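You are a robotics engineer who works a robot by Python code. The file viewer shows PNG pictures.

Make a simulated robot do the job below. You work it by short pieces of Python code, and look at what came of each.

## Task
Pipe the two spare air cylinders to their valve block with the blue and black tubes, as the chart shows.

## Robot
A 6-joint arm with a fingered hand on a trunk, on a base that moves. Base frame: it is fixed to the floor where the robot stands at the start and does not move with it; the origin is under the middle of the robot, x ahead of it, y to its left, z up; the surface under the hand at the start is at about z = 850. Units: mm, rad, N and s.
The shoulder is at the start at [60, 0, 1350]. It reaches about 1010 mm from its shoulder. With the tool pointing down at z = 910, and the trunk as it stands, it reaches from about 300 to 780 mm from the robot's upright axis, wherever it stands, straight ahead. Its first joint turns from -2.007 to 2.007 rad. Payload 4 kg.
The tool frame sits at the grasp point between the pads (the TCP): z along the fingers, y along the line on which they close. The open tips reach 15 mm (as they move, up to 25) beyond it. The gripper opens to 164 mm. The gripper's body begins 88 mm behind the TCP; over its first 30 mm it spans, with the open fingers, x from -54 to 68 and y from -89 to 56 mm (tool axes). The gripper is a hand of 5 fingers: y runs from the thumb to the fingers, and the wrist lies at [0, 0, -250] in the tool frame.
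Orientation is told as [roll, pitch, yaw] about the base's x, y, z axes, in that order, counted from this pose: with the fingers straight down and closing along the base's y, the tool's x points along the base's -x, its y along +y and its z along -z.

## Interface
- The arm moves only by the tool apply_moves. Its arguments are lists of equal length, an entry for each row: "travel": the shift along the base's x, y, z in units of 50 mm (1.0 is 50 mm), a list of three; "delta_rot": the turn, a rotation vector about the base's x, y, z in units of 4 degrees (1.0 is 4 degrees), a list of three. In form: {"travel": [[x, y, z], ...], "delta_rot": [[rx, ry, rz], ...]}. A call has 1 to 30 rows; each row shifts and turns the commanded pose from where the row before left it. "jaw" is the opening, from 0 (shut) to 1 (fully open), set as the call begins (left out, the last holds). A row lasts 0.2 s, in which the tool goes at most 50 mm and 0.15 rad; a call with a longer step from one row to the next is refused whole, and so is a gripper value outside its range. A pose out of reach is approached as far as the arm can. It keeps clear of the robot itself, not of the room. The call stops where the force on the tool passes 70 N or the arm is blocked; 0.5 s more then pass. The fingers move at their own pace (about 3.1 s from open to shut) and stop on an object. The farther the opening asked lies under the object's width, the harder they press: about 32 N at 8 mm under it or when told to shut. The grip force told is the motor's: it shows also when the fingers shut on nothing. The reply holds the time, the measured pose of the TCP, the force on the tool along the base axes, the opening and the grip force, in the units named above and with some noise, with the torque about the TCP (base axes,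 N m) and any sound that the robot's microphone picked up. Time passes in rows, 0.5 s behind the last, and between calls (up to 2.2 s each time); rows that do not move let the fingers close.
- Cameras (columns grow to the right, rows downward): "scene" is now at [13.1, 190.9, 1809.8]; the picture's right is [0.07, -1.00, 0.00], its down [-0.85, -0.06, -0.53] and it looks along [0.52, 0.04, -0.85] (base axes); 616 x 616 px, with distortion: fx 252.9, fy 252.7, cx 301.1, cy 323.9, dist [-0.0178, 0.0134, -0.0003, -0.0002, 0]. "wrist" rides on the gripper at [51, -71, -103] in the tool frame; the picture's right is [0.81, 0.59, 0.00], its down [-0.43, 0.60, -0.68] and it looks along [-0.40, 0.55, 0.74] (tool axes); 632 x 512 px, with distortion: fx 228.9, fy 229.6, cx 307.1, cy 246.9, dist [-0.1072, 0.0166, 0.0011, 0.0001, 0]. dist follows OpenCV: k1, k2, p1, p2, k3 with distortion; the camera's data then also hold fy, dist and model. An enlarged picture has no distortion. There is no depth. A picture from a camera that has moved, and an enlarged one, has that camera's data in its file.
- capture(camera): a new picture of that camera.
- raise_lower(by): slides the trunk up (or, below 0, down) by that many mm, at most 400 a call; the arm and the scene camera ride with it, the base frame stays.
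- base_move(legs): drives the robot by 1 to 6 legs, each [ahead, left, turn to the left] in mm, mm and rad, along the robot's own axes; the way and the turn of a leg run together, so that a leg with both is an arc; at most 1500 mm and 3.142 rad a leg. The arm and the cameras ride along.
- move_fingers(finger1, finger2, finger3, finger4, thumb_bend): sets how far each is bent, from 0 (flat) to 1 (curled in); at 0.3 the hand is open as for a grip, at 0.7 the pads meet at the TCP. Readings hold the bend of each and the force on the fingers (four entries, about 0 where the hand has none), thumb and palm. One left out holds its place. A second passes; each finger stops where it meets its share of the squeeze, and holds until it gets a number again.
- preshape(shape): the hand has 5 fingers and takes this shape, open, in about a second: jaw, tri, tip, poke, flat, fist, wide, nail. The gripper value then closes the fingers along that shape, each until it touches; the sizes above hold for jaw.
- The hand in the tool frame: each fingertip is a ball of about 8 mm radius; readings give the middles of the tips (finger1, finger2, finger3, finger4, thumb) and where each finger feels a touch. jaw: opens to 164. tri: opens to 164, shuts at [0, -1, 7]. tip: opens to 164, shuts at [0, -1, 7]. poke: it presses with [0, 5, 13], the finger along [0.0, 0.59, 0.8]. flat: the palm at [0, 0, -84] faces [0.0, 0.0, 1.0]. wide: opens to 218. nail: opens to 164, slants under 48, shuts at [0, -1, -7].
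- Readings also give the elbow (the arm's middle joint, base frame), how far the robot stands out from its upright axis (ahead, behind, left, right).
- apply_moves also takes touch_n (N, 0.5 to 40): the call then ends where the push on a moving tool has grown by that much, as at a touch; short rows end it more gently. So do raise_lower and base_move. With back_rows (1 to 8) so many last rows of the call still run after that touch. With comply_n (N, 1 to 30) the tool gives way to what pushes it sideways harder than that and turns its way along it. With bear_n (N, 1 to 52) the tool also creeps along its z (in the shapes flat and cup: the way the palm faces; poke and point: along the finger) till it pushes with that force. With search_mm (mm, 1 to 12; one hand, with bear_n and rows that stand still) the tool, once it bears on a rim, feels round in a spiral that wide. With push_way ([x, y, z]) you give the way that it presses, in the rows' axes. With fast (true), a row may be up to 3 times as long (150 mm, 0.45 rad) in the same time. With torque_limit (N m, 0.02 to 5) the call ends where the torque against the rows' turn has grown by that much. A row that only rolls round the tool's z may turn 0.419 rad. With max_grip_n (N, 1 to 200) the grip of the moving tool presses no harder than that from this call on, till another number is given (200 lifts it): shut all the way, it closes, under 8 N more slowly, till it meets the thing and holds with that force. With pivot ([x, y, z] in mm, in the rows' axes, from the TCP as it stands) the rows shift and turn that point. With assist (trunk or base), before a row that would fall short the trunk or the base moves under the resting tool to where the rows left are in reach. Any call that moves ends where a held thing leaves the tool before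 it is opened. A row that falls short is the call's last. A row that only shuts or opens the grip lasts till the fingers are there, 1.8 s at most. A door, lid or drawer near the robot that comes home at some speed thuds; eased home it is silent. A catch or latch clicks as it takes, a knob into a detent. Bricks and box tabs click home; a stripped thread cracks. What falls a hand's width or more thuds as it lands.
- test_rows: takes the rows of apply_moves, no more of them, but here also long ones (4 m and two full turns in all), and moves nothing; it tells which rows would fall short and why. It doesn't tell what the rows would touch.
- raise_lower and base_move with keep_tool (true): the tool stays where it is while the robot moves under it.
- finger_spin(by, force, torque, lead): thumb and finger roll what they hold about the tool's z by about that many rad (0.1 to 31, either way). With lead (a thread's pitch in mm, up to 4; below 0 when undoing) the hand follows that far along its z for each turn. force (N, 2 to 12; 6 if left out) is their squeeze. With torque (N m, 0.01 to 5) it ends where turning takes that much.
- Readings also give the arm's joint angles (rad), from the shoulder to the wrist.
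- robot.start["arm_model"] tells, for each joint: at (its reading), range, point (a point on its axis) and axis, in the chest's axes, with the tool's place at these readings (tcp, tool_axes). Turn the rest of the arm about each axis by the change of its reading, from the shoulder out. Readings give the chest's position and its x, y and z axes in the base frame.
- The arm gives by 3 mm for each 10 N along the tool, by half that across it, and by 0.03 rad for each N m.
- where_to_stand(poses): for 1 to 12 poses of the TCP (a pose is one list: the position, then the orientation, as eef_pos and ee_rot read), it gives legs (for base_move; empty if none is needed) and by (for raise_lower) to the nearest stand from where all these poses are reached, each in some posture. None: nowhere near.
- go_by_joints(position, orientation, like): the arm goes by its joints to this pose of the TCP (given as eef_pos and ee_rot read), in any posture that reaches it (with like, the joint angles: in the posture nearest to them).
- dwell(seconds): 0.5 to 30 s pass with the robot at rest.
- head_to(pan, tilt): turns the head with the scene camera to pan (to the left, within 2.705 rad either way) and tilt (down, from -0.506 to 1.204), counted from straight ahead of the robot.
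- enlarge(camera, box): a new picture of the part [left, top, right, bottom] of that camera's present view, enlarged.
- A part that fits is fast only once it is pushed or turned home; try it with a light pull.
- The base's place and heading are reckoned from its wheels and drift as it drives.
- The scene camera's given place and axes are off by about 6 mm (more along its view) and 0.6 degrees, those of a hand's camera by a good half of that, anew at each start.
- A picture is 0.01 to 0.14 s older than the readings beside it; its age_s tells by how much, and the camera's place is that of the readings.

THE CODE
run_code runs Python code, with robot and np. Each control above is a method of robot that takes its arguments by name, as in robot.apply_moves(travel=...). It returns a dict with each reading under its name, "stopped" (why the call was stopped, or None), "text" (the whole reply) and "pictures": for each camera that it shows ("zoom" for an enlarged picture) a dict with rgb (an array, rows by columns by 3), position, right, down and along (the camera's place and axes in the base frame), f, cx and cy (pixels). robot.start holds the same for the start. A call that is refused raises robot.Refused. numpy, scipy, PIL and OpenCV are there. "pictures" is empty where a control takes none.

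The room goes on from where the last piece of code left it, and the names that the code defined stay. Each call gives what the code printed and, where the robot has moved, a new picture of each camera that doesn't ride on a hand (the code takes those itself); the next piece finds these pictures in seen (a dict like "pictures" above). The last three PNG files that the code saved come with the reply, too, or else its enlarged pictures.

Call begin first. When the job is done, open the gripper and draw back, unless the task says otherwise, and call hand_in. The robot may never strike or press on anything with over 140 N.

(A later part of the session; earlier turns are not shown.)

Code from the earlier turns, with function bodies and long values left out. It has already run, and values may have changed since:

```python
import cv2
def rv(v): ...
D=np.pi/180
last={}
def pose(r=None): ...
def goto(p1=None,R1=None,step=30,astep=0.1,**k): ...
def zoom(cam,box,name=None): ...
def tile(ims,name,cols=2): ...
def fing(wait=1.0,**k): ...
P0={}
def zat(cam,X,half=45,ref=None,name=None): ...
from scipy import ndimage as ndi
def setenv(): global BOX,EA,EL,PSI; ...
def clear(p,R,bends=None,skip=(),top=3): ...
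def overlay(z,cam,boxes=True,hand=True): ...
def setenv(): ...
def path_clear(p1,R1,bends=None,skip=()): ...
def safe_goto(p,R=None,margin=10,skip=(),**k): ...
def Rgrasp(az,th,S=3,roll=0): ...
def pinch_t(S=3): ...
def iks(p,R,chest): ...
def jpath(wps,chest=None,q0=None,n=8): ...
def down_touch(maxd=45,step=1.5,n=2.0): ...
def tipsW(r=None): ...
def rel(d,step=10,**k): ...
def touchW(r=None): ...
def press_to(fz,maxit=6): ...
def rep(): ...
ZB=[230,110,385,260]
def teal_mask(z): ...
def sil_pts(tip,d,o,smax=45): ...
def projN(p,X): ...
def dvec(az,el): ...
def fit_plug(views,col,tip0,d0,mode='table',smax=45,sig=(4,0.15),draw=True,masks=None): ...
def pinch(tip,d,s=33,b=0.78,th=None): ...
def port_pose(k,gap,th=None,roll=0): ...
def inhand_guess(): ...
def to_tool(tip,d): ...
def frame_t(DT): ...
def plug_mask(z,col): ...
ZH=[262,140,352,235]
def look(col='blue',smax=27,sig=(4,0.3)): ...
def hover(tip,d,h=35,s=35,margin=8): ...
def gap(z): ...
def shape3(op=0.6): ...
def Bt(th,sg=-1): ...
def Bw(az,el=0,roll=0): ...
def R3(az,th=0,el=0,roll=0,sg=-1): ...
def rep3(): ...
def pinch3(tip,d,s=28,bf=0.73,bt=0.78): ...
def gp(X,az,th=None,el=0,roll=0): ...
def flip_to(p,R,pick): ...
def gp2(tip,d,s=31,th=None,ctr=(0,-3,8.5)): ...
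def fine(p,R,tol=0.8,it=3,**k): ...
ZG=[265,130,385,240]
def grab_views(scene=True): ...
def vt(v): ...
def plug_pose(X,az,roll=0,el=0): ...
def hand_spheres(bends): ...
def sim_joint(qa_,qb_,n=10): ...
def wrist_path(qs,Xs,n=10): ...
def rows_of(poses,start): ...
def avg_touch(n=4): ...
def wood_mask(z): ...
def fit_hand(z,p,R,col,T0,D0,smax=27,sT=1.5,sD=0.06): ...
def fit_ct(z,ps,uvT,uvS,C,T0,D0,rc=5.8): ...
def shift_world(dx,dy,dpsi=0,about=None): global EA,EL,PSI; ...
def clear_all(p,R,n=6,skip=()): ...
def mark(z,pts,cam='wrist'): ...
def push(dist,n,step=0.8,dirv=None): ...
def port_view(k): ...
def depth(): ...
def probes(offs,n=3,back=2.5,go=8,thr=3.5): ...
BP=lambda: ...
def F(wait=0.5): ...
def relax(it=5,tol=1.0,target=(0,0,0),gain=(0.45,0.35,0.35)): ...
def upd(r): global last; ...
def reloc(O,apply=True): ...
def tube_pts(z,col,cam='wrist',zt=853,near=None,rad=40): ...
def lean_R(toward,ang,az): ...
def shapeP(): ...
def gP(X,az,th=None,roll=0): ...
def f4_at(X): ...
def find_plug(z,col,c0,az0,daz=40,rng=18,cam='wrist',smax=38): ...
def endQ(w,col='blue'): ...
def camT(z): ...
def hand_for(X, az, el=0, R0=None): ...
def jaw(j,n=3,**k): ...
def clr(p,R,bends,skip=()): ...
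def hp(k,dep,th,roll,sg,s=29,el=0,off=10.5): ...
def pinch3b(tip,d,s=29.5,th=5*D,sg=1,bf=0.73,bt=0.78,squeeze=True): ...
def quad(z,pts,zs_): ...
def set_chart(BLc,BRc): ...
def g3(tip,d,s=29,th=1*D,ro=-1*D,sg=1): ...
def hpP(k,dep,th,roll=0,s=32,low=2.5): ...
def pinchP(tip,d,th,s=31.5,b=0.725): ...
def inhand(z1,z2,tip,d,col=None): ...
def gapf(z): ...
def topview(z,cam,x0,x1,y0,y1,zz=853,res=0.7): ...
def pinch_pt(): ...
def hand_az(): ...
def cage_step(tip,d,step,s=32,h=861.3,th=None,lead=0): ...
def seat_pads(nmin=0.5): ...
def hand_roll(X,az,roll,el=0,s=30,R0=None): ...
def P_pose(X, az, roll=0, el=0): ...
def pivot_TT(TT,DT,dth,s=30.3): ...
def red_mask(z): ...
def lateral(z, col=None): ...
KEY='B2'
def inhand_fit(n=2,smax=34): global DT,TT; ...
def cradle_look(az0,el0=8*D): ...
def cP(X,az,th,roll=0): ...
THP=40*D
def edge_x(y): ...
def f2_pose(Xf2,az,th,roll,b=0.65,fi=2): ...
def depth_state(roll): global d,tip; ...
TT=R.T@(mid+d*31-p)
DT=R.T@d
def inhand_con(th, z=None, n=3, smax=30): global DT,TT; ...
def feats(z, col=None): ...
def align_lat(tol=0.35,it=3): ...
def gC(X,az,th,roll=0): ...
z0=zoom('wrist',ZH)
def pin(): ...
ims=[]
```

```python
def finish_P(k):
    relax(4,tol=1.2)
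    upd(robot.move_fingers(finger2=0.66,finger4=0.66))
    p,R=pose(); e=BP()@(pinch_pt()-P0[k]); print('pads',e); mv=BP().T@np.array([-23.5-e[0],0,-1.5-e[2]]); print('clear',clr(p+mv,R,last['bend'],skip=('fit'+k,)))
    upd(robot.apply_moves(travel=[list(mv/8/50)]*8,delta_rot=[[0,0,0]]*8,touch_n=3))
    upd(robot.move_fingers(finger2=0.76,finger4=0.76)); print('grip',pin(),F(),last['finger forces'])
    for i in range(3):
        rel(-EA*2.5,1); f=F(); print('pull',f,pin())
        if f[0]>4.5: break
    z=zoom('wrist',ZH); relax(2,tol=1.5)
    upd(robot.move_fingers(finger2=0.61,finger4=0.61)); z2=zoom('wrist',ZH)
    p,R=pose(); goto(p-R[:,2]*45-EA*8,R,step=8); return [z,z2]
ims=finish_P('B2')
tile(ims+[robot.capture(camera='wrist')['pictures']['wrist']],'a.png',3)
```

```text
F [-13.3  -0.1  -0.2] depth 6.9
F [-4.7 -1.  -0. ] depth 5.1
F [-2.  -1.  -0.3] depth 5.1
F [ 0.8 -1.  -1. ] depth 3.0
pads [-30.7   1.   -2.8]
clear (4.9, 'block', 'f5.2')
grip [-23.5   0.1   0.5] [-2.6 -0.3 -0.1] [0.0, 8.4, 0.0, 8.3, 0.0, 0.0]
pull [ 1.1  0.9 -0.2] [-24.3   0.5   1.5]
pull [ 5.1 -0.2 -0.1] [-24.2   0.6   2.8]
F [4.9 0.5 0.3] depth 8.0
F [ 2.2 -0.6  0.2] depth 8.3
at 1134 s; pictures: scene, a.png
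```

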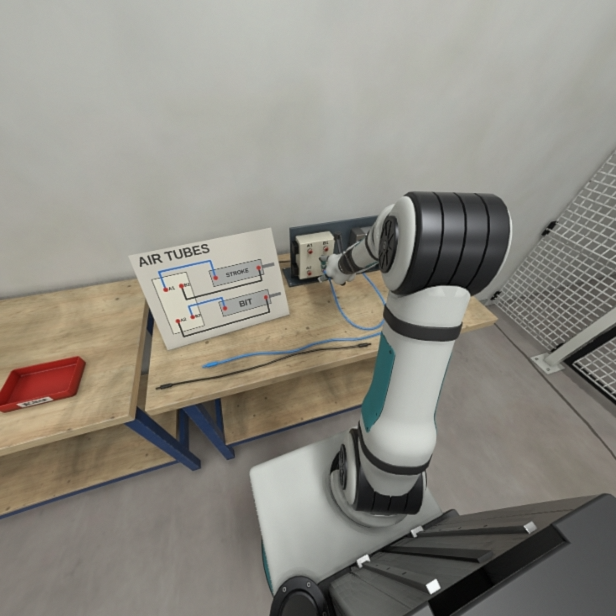

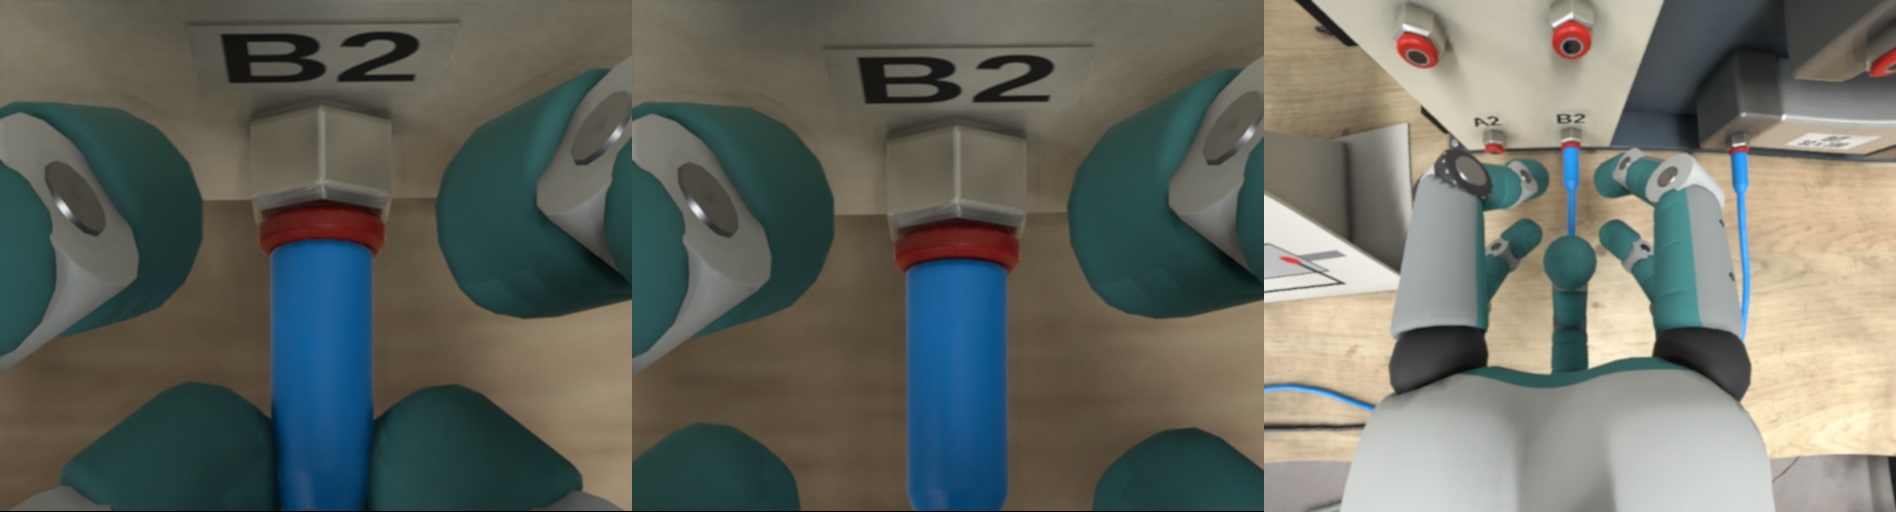

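```python
def add_plug(k):
    BOX['plug'+k]=(P0[k]-EA*40,BP().T,np.array([40,6,6.]))
add_plug('BL'); add_plug('B2')
r=safe_goto(np.array([500,220,1030.]),margin=10,skip=('table',))
r=upd(robot.raise_lower(by=150,keep_tool=True))
r=safe_goto(np.array([440,200,1010.]),R3(-45*D,0,sg=1),margin=10,skip=('table',)); print(last['joint angles'])
def shape3b():
    upd(robot.move_fingers(finger1=0.4,finger2=0.4,finger4=0.4,thumb_bend=0.4)); upd(robot.dwell(seconds=0.5))
    upd(robot.move_fingers(finger3=0.4)); upd(robot.dwell(seconds=2))
    upd(robot.move_fingers(finger4=1.0)); upd(robot.dwell(seconds=2)); upd(robot.move_fingers(finger1=1.0)); upd(robot.dwell(seconds=2))
    fing(finger2=0.615,finger3=0.615,thumb_bend=0.62,wait=0.5)
shape3b()
r=safe_goto(np.array([372,235,960.]),R3(-90*D,0,sg=1),margin=10,skip=('table',)); print(last['joint angles'])
w=robot.capture(camera='wrist')['pictures']['wrist']; z=zat('wrist',[372,190,856],70,w)
tile([w,z,topview(zoom('scene',[190,250,420,400]),'scene',300,680,100,900,res=1.2)],'a.png',2)
```

```text
[0.45, 0.396, 0.0, 1.948, 0.0, 0.798, 1.906]
{'finger2': 0.615, 'finger3': 0.615, 'thumb_bend': 0.62} -> [0.91, 0.61, 0.61, 1.0, 0.62] [[-12.5, 6.6, -30.3], [16.2, 21.8, 6.9], [-15.5, 21.9, 7.3], [22.8, 7.3, -54.7], [-0.6, -25.2, 6.8]] [0.0, 0.0, 0.0, 0.0, 0.0, 0.0] 34.6 
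[0.443, 0.34, 0.0, 2.206, -0.002, 0.595, 2.698]
at 1158 s; pictures: scene, a.png
```

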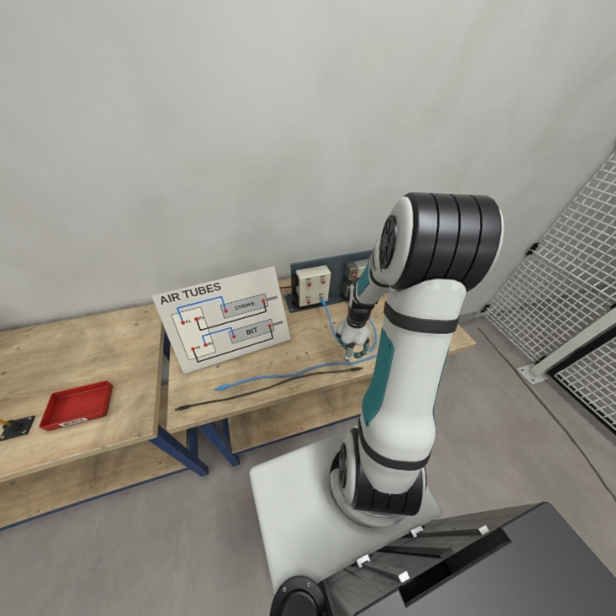

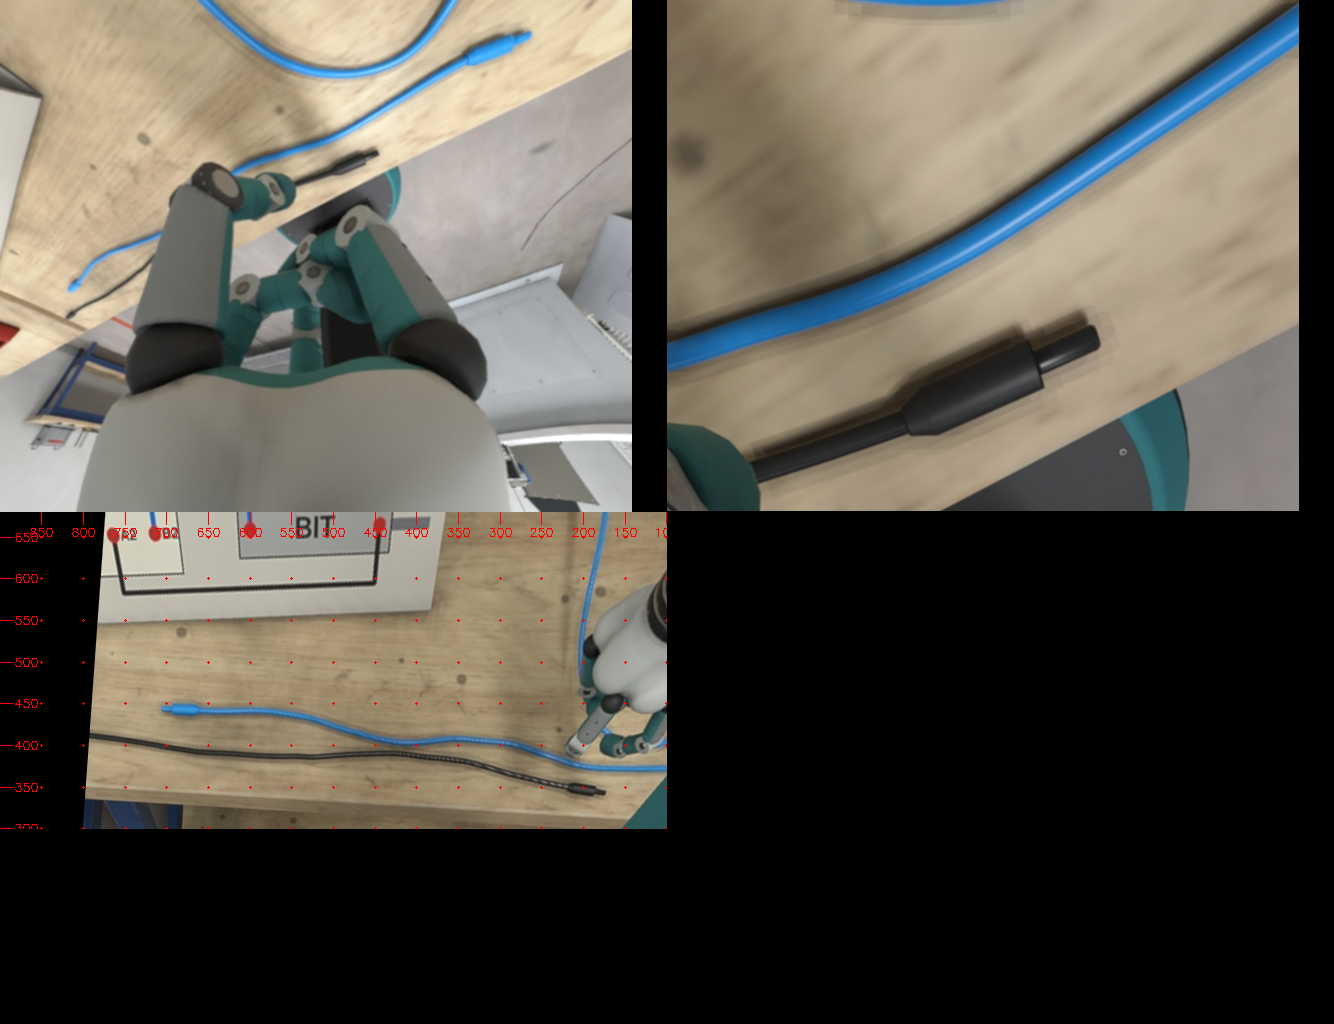

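```python
COL='black'
_pm=plug_mask
def plug_mask(z,col):
    if col=='blue': return _pm(z,col)
    im=ndi.gaussian_filter(np.asarray(z['rgb']).astype(float),(0.6,0.6,0)); r,g,b=im[...,0],im[...,1],im[...,2]; L=im.mean(2)
    core=(L<95)&(np.abs(r-b)<0.16*L+5)&(np.abs(g-r)<0.12*L+5); core=ndi.binary_opening(core,iterations=3)
    near=ndi.binary_dilation(core,iterations=3); fg=ndi.binary_erosion(core,iterations=2); bg=~near
    def loc(m): return ndi.gaussian_filter(L*m,4)/(ndi.gaussian_filter(m*1.,4)+1e-9)
    m=np.where(near&~fg,(L<0.5*(loc(fg)+loc(bg)))&(g<r+0.12*L+6),fg)
    return ndi.binary_fill_holes(ndi.binary_opening(m,iterations=2))
tip,d,im=find_plug(z,'black',[346,200,856],-98*D,daz=20,rng=15); ims=[im[0]]
pg,R1=g3(tip,d,s=29,th=0,ro=-1.5*D)
upd(robot.move_fingers(finger2=0.635,finger3=0.635,thumb_bend=0.635))
r=safe_goto(pg+[0,0,18],R1,margin=10,skip=('table',),step=10)
z=zoom('wrist',ZG); tip,d,im=find_plug(z,'black',tip-d*27,np.arctan2(d[1],d[0]),daz=10,rng=8); ims+=[im[0],(plug_mask(z,'black')*255)[...,None].repeat(3,2)]
tile(ims,'a.png',3)
```

```text
search score 0.52 plug tip [340.7 175.1 856. ] az -99.1 el 0.0 med res 0.17 n 59
search score 0.38 plug tip [341.7 176.  856. ] az -100.0 el 0.0 med res 0.12 n 54
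at 1161 s; pictures: scene, a.png
```

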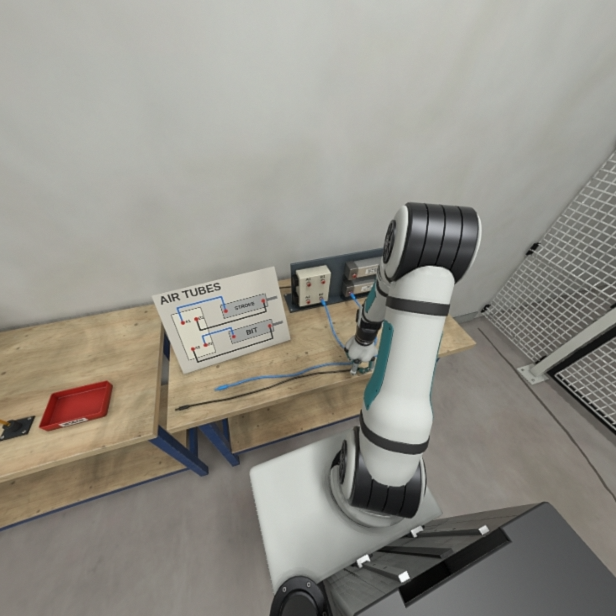

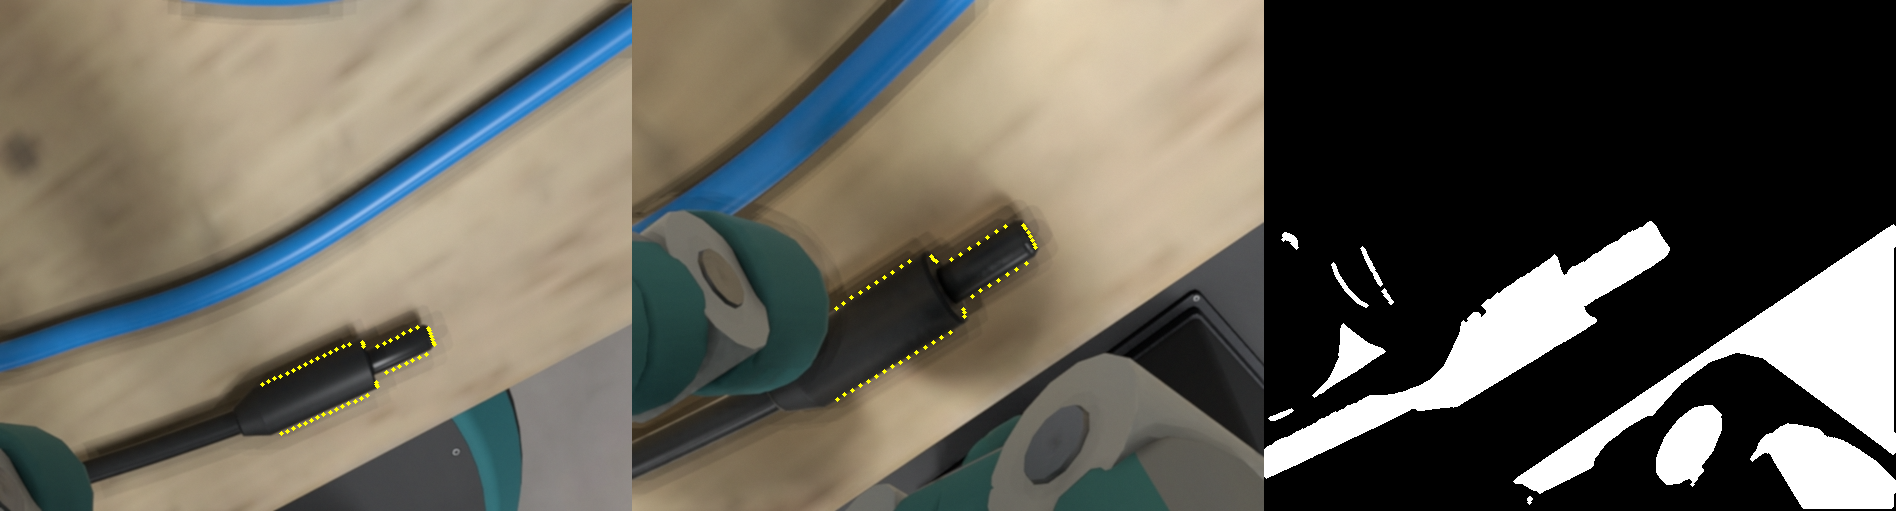

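```python
def pinch3c(tip,d,s=29,th=0,ro=-2*D,bf=0.72,bt=0.745):
    pg,R1=g3(tip,d,s=s,th=th,ro=ro)
    upd(robot.move_fingers(finger2=0.652,finger3=0.652,thumb_bend=0.65)); rep3()
    fine(pg+[0,0,6],R1,it=2); down_touch(12,0.5,1.3); rep3(); print(tipsW()[[1,2,4],2])
    if max(last['finger forces'][1:3]+[last['finger forces'][4]])>0.8: rel([0,0,0.5])
    z0=zoom('wrist',ZG)
    upd(robot.move_fingers(finger2=bf,finger3=bf,thumb_bend=bt)); rep3(); print(touchW())
    return z0,zoom('wrist',ZG)
z0,z1=pinch3c(tip,d)
rel([0,0,6],2); rep3(); z2=zoom('wrist',ZG)
tile([z0,z1,z2],'a.png',3)
```

```text
z 886.3 F [-0.14, -0.06, -0.19] bend [0.91, 0.65, 0.65, 1.0, 0.68] ff [0.1, 0.0, 0.0, 0.1, 0.1, 0.0] tips [[11.4, 14.4, 6.5], [-10.8, 14.5, 6.6], [0.4, -17.6, 4.5]] touch []
 z 866.0 F None bend [0.91, 0.65, 0.65, 1.0, 0.68] ff [0.0, 0.0, 0.1, 0.0, 0.0, 0.1] tips [[11.4, 14.4, 6.5], [-10.2, 14.6, 7.1], [-0.2, -15.7, 5.9]] touch []
[859.9 859.4 859.6]
 z 869.4 F [0.94, -0.21, 5.06] bend [0.91, 0.65, 0.65, 1.0, 0.72] ff [0.0, 13.5, 10.5, 0.1, 14.6, 0.0] tips [[7.6, 13.0, 10.5], [-8.1, 13.0, 9.8], [0.2, -6.2, 5.7]] touch [[10.9, 9.1, 14.1], [-9.1, 8.2, 13.5], [0.0, -3.0, 10.9]]
[None, array([336.8, 193.9, 855.6]), array([341.2, 213.5, 856.2]), None, array([350.7, 202.6, 858.4])]
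 z 872.3 F None bend [0.91, 0.64, 0.64, 1.0, 0.71] ff [0.0, 6.0, 7.5, 0.0, 13.3, 0.1] tips [[7.7, 14.2, 11.2], [-8.5, 14.3, 10.9], [0.1, -6.4, 3.6]] touch [[7.4, 7.6, 10.9], [-7.6, 7.6, 10.7], [-1.2, -2.8, 10.7]]
at 1169 s; pictures: scene, a.png
```

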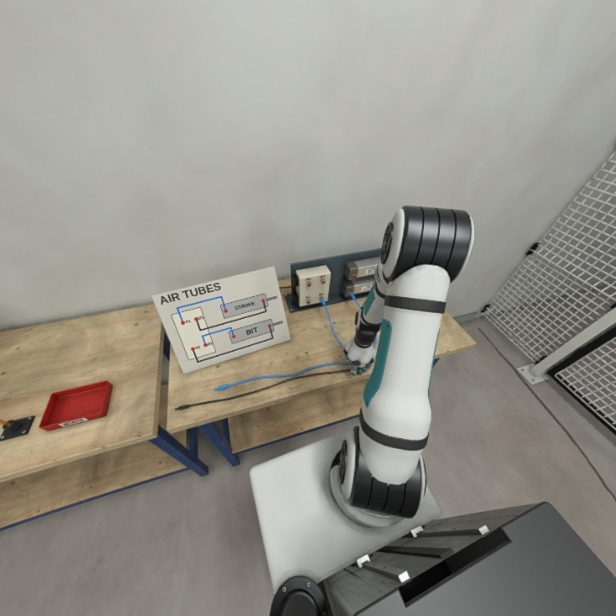

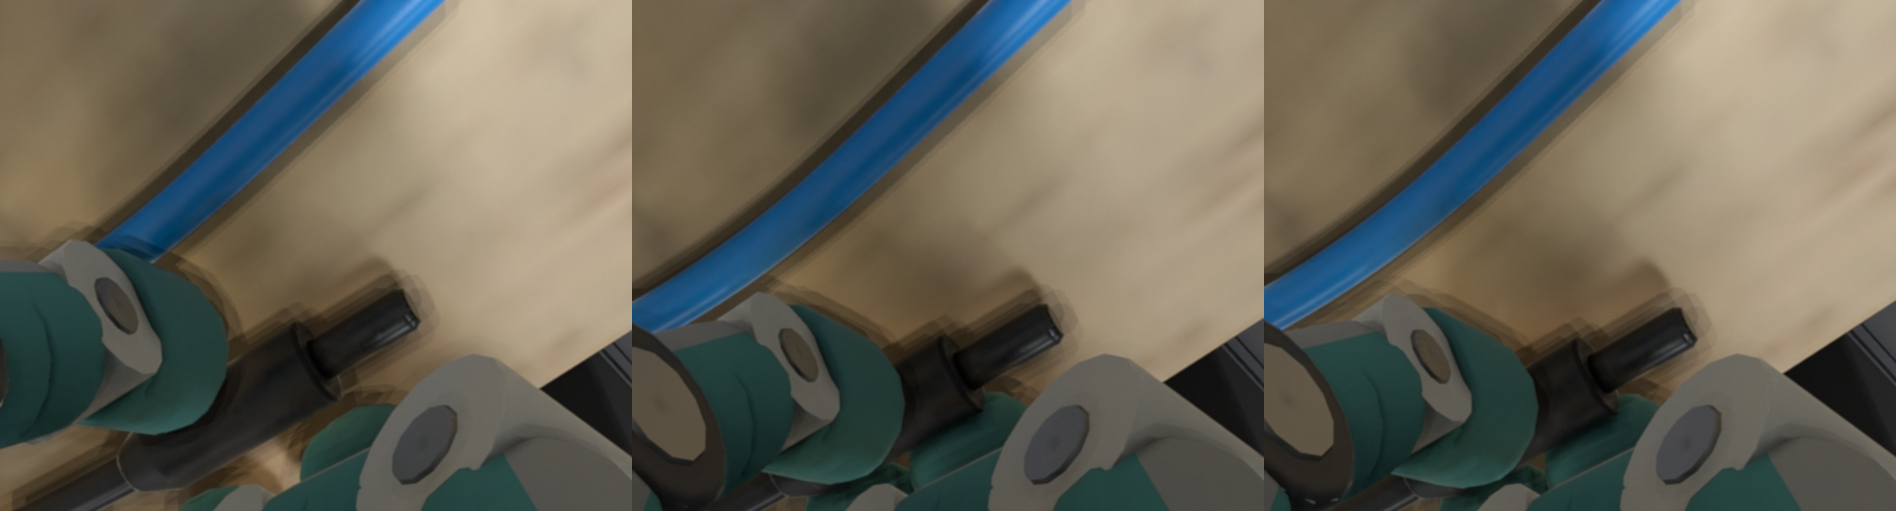

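```python
p,R=pose(); R1=rv([0,0,7*D])@R; ims=[]
for X in ([343,90,875],[338,-20,875],[337,-126,875]):
    r=safe_goto(np.array(X,float),R1,margin=10,skip=('table',),step=10,astep=0.03); rep3()
    ims.append(robot.capture(camera='wrist')['pictures']['wrist'])
    if r is None or r['stopped'] or last['finger forces'][4]<3: break
ims.append(topview(zoom('scene',[190,250,420,400]),'scene',300,680,100,860,res=1.2))
tile(ims,'a.png',2)
```

```text
z 873.1 F None bend [0.91, 0.63, 0.64, 1.0, 0.72] ff [0.1, 6.0, 6.7, 0.0, 13.5, 0.0] tips [[8.0, 13.9, 11.4], [-8.5, 14.3, 10.9], [0.1, -6.4, 3.6]] touch [[8.1, 9.1, 12.5], [-7.9, 9.5, 11.7], [-1.1, -2.6, 11.8]]
 z 875.9 F None bend [0.91, 0.63, 0.64, 1.0, 0.72] ff [0.0, 5.9, 6.9, 0.1, 13.7, 0.0] tips [[8.0, 13.9, 11.4], [-8.5, 14.3, 10.9], [0.1, -6.4, 3.6]] touch [[7.7, 9.3, 12.7], [-8.4, 8.1, 12.5], [-1.4, -3.5, 11.4]]
 z 874.6 F None bend [0.91, 0.66, 0.67, 1.0, 0.77] ff [0.0, 0.1, 0.1, 0.1, 0.0, 0.0] tips [[6.4, 9.9, 9.8], [-8.3, 8.8, 9.0], [-0.4, 0.5, -0.8]] touch []
at 1178 s; pictures: scene, a.png
```

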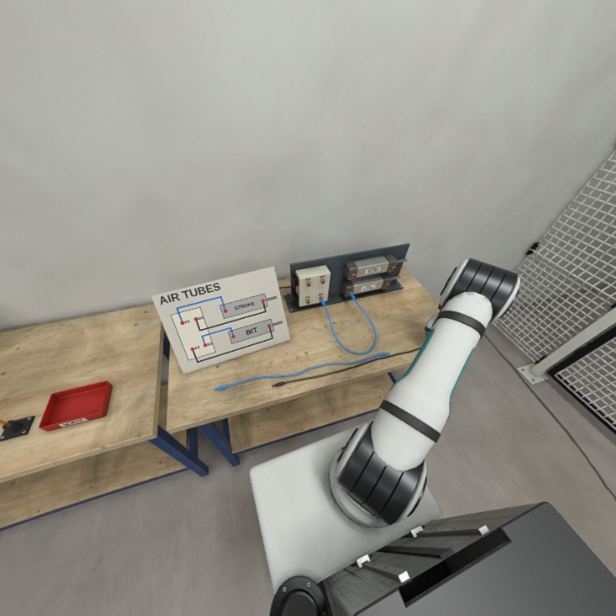

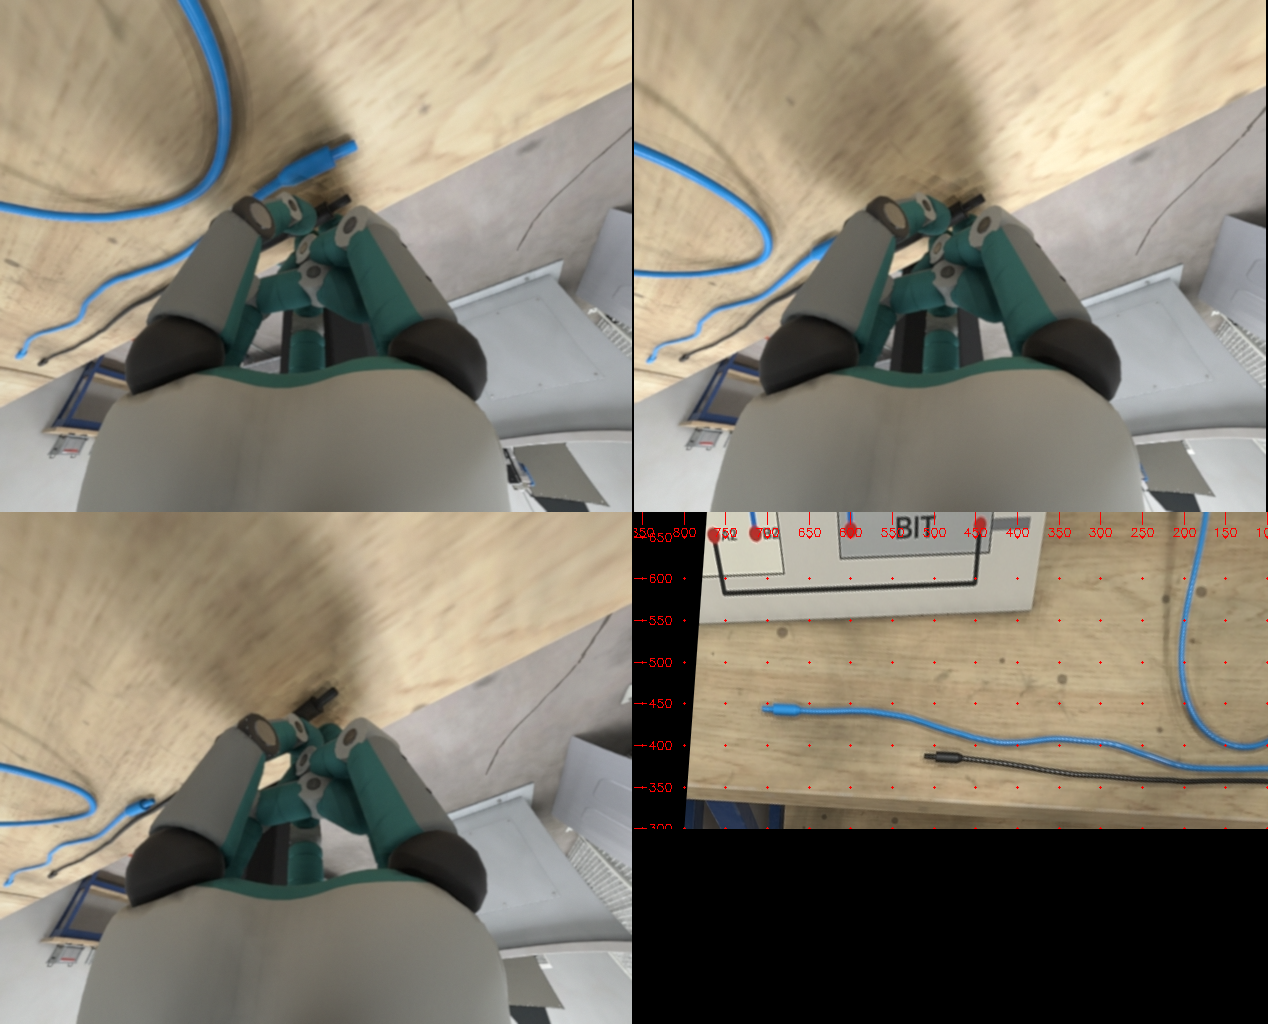

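```python
rel([0,0,30],10); upd(robot.move_fingers(finger2=0.5,finger3=0.5,thumb_bend=0.5))
r=safe_goto(np.array([380,0,1000.]),margin=10,skip=('table',))
r=upd(robot.raise_lower(by=50,keep_tool=True))
r=safe_goto(np.array([430,300,1000.]),R3(-20*D,0,sg=1),margin=10,skip=('table',))
shapeP()
p1,R1=gP([387,478,900],88*D,THP); r=safe_goto(p1,R1,margin=10,skip=('table',)); print(last['joint angles'])
upd(robot.move_fingers(finger2=0.64,finger4=0.64,finger1=0.57,thumb_bend=0.57))
z=zoom('wrist',ZB); tip,d,im=find_plug(z,'black',[386,485,856],88*D,daz=15,rng=12)
tile([im[0]],'a.png',1)
```

```text
{'finger2': 0.62, 'finger4': 0.62, 'finger1': 0.56, 'thumb_bend': 0.56} -> [0.56, 0.62, 1.0, 0.62, 0.56] [[34.5, -11.4, 7.2], [15.4, 19.7, 7.3], [12.1, -17.1, -46.3], [-24.3, -8.5, 6.6], [0.9, -37.3, 6.3]] [0.1, 0.0, 0.1, 0.1, 0.1, 0.1] 28.3 
[0.248, 0.745, 0.0, 2.175, 1.124, 0.775, -0.314]
search score 0.33 plug tip [384.4 510.8 856. ] az 87.5 el 0.0 med res 0.15 n 57
at 1205 s; pictures: scene, a.png
```

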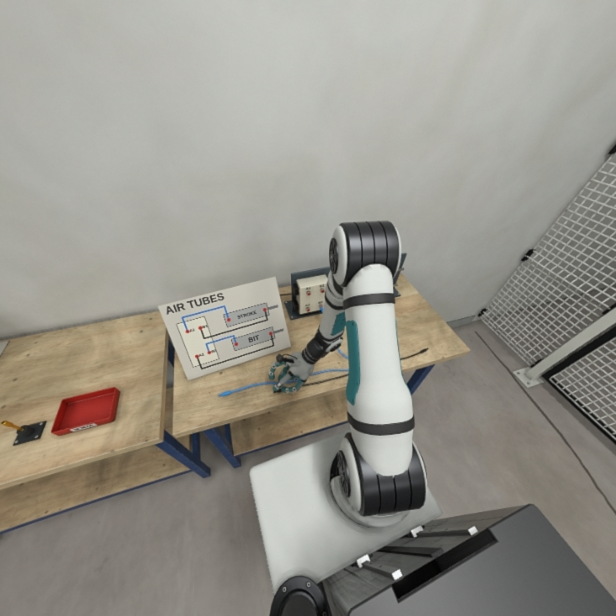

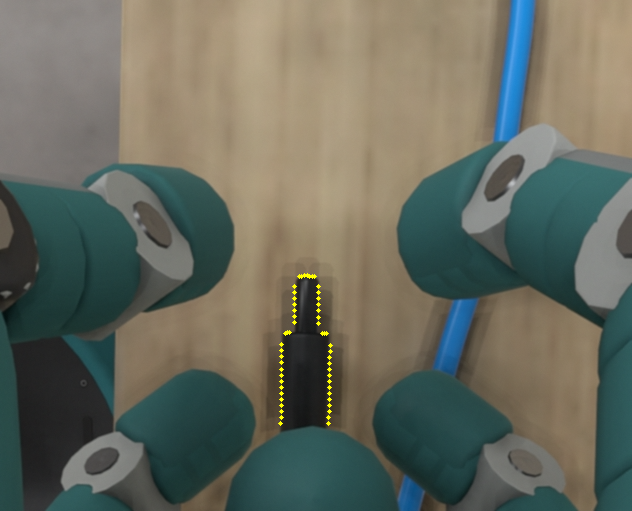

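```python
upd(robot.move_fingers(finger2=0.65,finger4=0.65))
def to_edge(tip,d,edge_x,steps):
    ims=[]
    for tx,ro in steps:
        az=np.arctan2(d[1],d[0]); s_=33.5+np.clip((az/D-90)*0.8,-3,6)*(tx>9); Xa=tip-d*s_; hz=np.clip(az,85*D,97*D)
        Xf=np.array([min(edge_x(Xa[1])+tx,Xa[0]+3)+12.6,Xa[1],862.3]); p1,R1=f2_pose(Xf,hz,THP,ro*D)
        if pose()[0][2]-p1[2]>12: goto(p1+[0,0,10],R1,step=8)
        goto(p1,R1,step=2.5,astep=0.06)
        z=zoom('wrist',ZB); tip,d,im=find_plug(z,COL,[Xf[0]-12.6,Xa[1]+s_-27,856],az,daz=15,rng=9); ims.append(cv2.resize(im[0],None,fx=0.7,fy=0.7))
        print('   from edge %.1f'%((tip-d*31)[0]-edge_x((tip-d*31)[1])),'pads',tipsW()[1],tipsW()[3],last['finger forces'])
        if abs(np.arctan2(d[1],d[0])/D-90)>16: break
    return tip,d,ims
tip,d,ims=to_edge(tip,d,edge_x,((60,0),(40,0),(32,0),(24,0),(17,0),(11,-5),(7,-22),(4,-30)))
tile(ims,'a.png',4)
```

```text
search score 0.62 plug tip [385.6 513.2 856. ] az 84.9 el 0.0 med res 0.18 n 52
   from edge 48.0 pads [399.4 480.  861.6] [363.6 482.1 863.4] [0.1, 0.0, 0.0, 0.0, 0.0, 0.0]
search score 0.52 plug tip [373.4 513.  856. ] az 92.7 el -0.0 med res 0.13 n 44
   from edge 40.0 pads [386.3 482.1 863.3] [351.4 485.2 864.5] [0.0, 0.1, 0.0, 0.0, 0.0, 0.1]
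search score 0.37 plug tip [363.5 511.6 856. ] az 95.1 el -0.0 med res 0.19 n 51
   from edge 31.5 pads [378.8 477.  862.8] [343.8 475.6 864. ] [0.0, 0.3, 0.0, 0.1, 0.0, 0.0]
search score 0.32 plug tip [355.6 511.3 856. ] az 95.7 el 0.0 med res 0.10 n 55
   from edge 24.0 pads [371.  474.2 861.2] [335.6 470.9 862.5] [0.0, 0.2, 0.0, 0.0, 0.0, 0.1]
search score 0.36 plug tip [350.8 511.3 856. ] az 95.6 el 0.0 med res 0.09 n 55
   from edge 19.1 pads [365.2 473.4 860.7] [329.9 470.4 861.7] [0.0, 0.2, 0.0, 0.0, 0.0, 0.0]
search score 0.34 plug tip [342.1 511.  856. ] az 97.5 el 0.0 med res 0.12 n 55
   from edge 11.4 pads [357.8 472.9 862.2] [322.5 470.1 860.3] [0.1, 0.2, 0.0, 0.0, 0.1, 0.1]
search score 0.40 plug tip [339.8 510.8 856. ] az 98.1 el 0.0 med res 0.08 n 51
   from edge 9.5 pads [353.1 478.6 865.5] [321.1 474.3 852.4] [0.0, 0.0, 0.1, 0.0, 0.0, 0.0]
search score 0.30 plug tip [331.9 509.  856. ] az 101.2 el 0.0 med res 0.11 n 53
   from edge 3.3 pads [349.9 478.1 861.2] [320.6 474.8 844.5] [0.1, 0.1, 0.0, 0.0, 0.0, 0.0]
at 1219 s; pictures: scene, a.png
```

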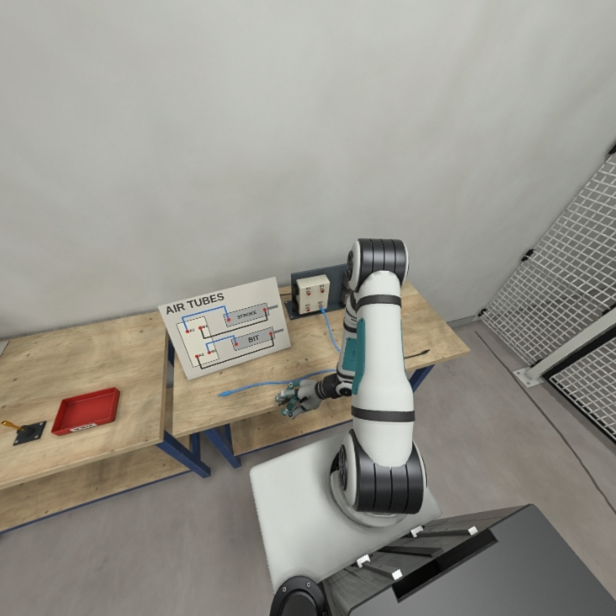

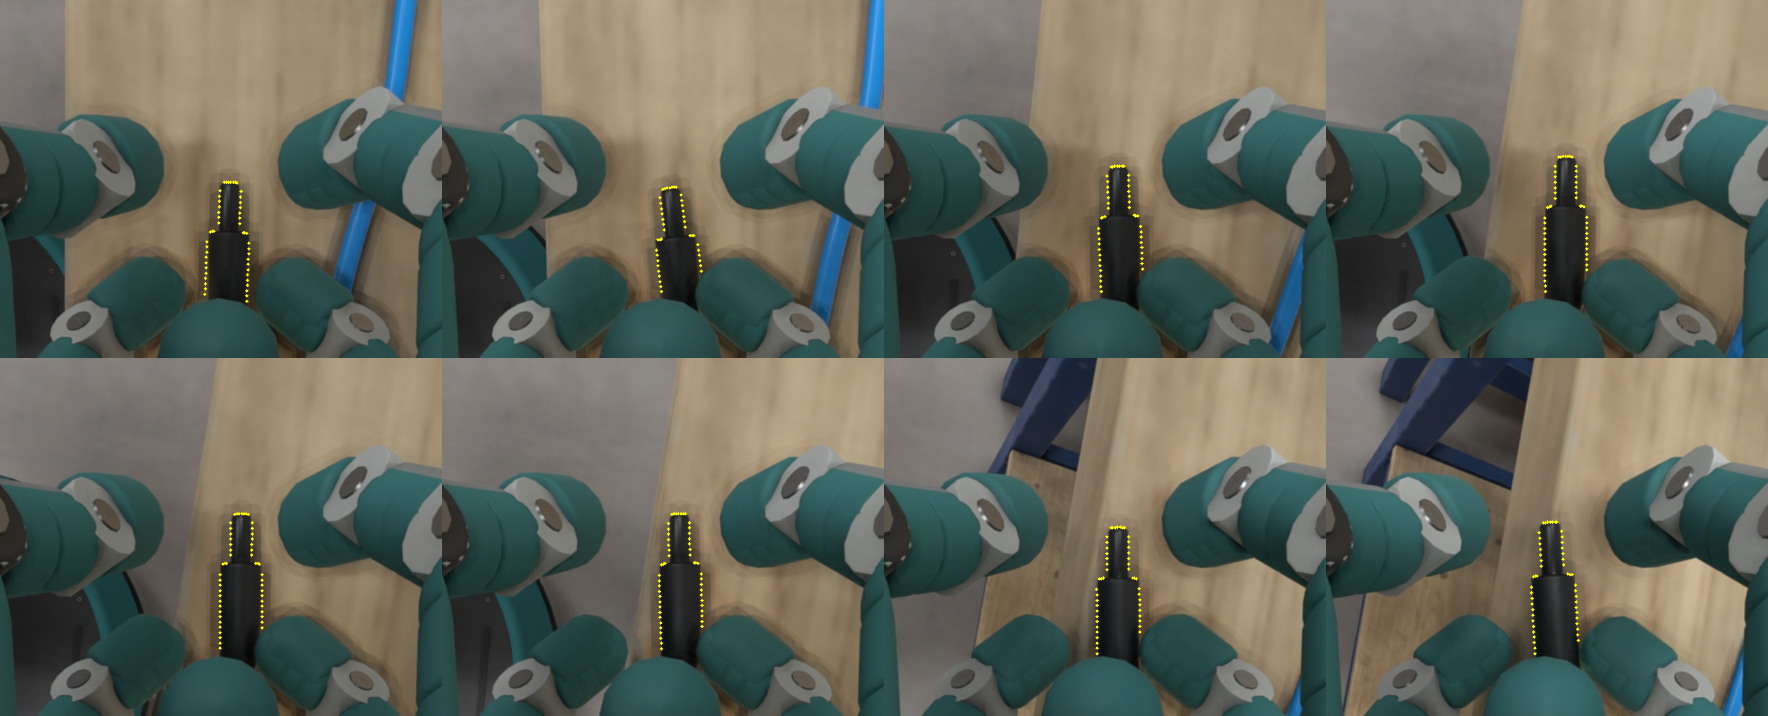

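```python
def edge_pinch(roll=-30*D,s_t=30):
    global tip,d,TT,DT
    upd(robot.move_fingers(finger2=0.662,finger4=0.672)); ims=[]
    for i in range(3):
        s_,dp,upv,im=depth_state(roll)
        mv=-upv*np.clip(dp+1.3,-2,2)+d*np.clip(s_-s_t,-3,3)
        if abs(dp+1.3)<0.7 and abs(s_-s_t)<1.6 or i==2: break
        rel(mv,1)
    ims.append(im)
    if abs(dp+1.3)>1.5: print('not squeezed'); return ims
    upd(robot.move_fingers(finger2=0.755,finger4=0.755)); rep(); z1=zoom('wrist',ZH); print(gapf(z1))
    rel(upv*14,3); rep(); z2=zoom('wrist',ZH); print(gapf(z2))
    return ims+[z1,z2]
ims=edge_pinch()
tile(ims,'a.png',3)
```

```text
plug tip [330.7 509.1 856. ] az 101.6 el 0.0 med res 0.10 n 50
   s 32.2 depth -1.4 side 1.0 pads [349.26579018386644, 478.2000902326755, 862.239208737541] [0.56, 0.66, 1.0, 0.67, 0.56]
plug tip [329.5 508.8 856. ] az 101.4 el 0.0 med res 0.12 n 47
   s 30.4 depth -1.0 side -0.7 pads [348.87123966669947, 479.854382334074, 863.446865913319] [0.56, 0.66, 1.0, 0.67, 0.56]
 tcp z 861.4 F [0.22, 0.02, 0.24] bend [0.56, 0.67, 1.0, 0.7, 0.56] ff [0.0, 8.2, 0.0, 8.6, 0.1, 0.0] P [346.  481.9 862.1] [324.8 479.1 853.5] d 23.0 [None, array([341.1, 481.5, 861. ]), None, array([330.4, 480.3, 856. ]), None]
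81.0
 tcp z 871.5 F None bend [0.56, 0.67, 1.0, 0.7, 0.56] ff [0.0, 8.2, 0.0, 8.5, 0.0, 0.0] P [338.  481.2 872.2] [316.8 478.6 863.6] d 23.0 [None, array([333.5, 480.3, 870.7]), None, array([322.1, 479.3, 866.4]), None]
80.8
at 1223 s; pictures: scene, a.png
```

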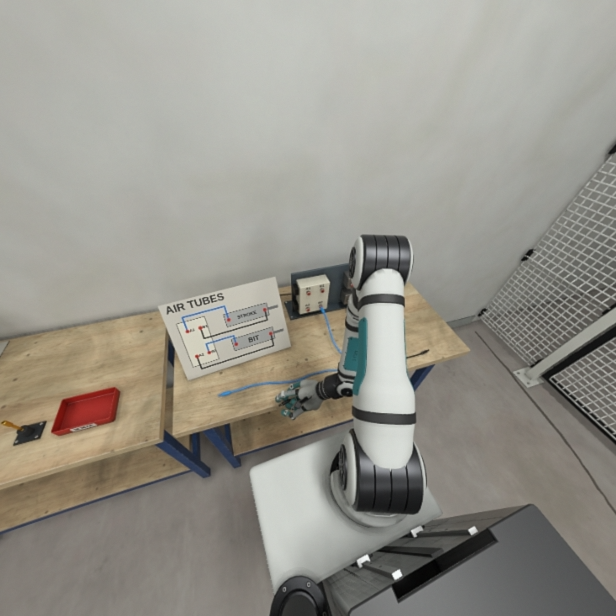

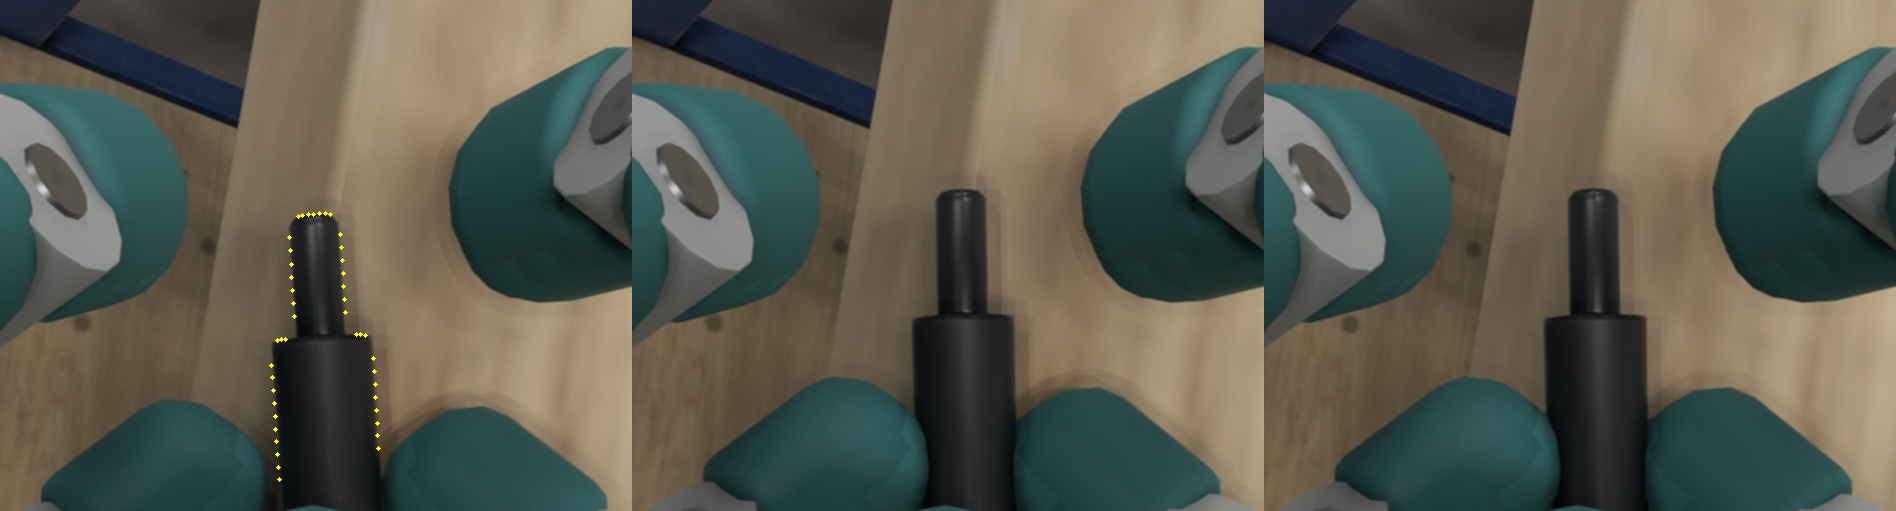

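```python
KEY='A2'; z2=ims[-1]; f_a=feats(z2); print(f_a)
im=inhand_con(38.5*D,z2); ims=[im]; ok=True
for X,a,ro in (([348,510,905],95,-12),([440,475,935],62,0),([522,385,935],32,0)):
    r=safe_goto(*P_pose(X,a*D,ro*D),margin=10,skip=('table',),step=12,astep=0.07); rep(); z=zoom('wrist',ZH); print(gapf(z))
    if r is None or r['stopped'] or gapf(z)<60: ok=False; break
if ok:
    r=upd(robot.raise_lower(by=-200,keep_tool=True)); print(r['stopped'],last['chest position'])
    for X,a in (([580,315,928],12),(P0[KEY]-EA*55,PSI/D),(P0[KEY]-EA*30,PSI/D)):
        r=safe_goto(*P_pose(X,a*D),margin=8,skip=('table',),step=12,astep=0.07); rep(); z=zoom('wrist',ZH); print(gapf(z))
        if r is None or r['stopped']: break
    print(last['joint angles']); f_b=feats(z); print(f_b,'lengths',f_a[1]-f_a[0],f_b[1]-f_b[0]); ims.append(z)
ims.append(zat('scene',[480,150,880],85))
tile(ims,'a.png',3)
```

```text
[188.5 315.9 328.5 330.5 101.6]
in hand: s 33.0 side 0.3 yaw 1.3 mid [1.1 2.3 5.2] res 1.14 px
 tcp z 911.2 F None bend [0.56, 0.67, 1.0, 0.7, 0.56] ff [0.0, 8.1, 0.0, 8.5, 0.0, 0.0] P [363.  476.6 906.9] [340.1 475.2 905.9] d 23.0 [None, array([358. , 476.6, 906.2]), None, array([346.1, 475.5, 906.8]), None]
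81.0
 tcp z 939.5 F None bend [0.56, 0.67, 1.0, 0.7, 0.56] ff [0.0, 8.1, 0.1, 8.3, 0.0, 0.0] P [434.7 440.8 932.6] [415.  452.1 936. ] d 23.0 [None, array([430.2, 443.5, 933.9]), None, array([420.9, 450. , 935.5]), None]
83.0
 tcp z 939.1 F None bend [0.56, 0.67, 1.0, 0.7, 0.56] ff [0.1, 8.0, 0.0, 8.3, 0.0, 0.1] P [497.3 356.1 932. ] [487.4 374.9 935.1] d 21.5 [None, array([495.1, 360.6, 932.7]), None, array([490.1, 371.1, 934.5]), None]
84.2
None [-61.3, 410.7, 1054.1]
 tcp z 932.2 F None bend [0.56, 0.67, 1.0, 0.7, 0.56] ff [0.0, 8.0, 0.1, 8.3, 0.1, 0.0] P [550.  296.8 925.1] [547.  317.9 928.2] d 21.5 [None, array([548.6, 301.7, 926.4]), None, array([548.1, 313.8, 928.5]), None]
84.4
 tcp z 929.7 F None bend [0.56, 0.67, 1.0, 0.7, 0.56] ff [0.1, 8.1, 0.0, 8.2, 0.0, 0.0] P [582.2 259.1 922.6] [585.  280.2 925.7] d 21.5 [None, array([582.5, 264.4, 923.5]), None, array([584.1, 275.7, 926. ]), None]
83.8
 tcp z 928.8 F None bend [0.56, 0.67, 1.0, 0.7, 0.56] ff [0.1, 8.0, 0.0, 8.1, 0.0, 0.0] P [606.3 257.  921.8] [609.3 278.1 924.8] d 21.5 [None, array([606.9, 262.2, 922.7]), None, array([607.9, 274.1, 924.2]), None]
82.3
[0.283, 0.323, 0.0, 2.009, 0.73, 0.194, 1.656]
[186.1 318.2 337.5 336.5 102. ] lengths 127.36387943851292 132.04766277358792
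at 1239 s; pictures: scene, a.png
```

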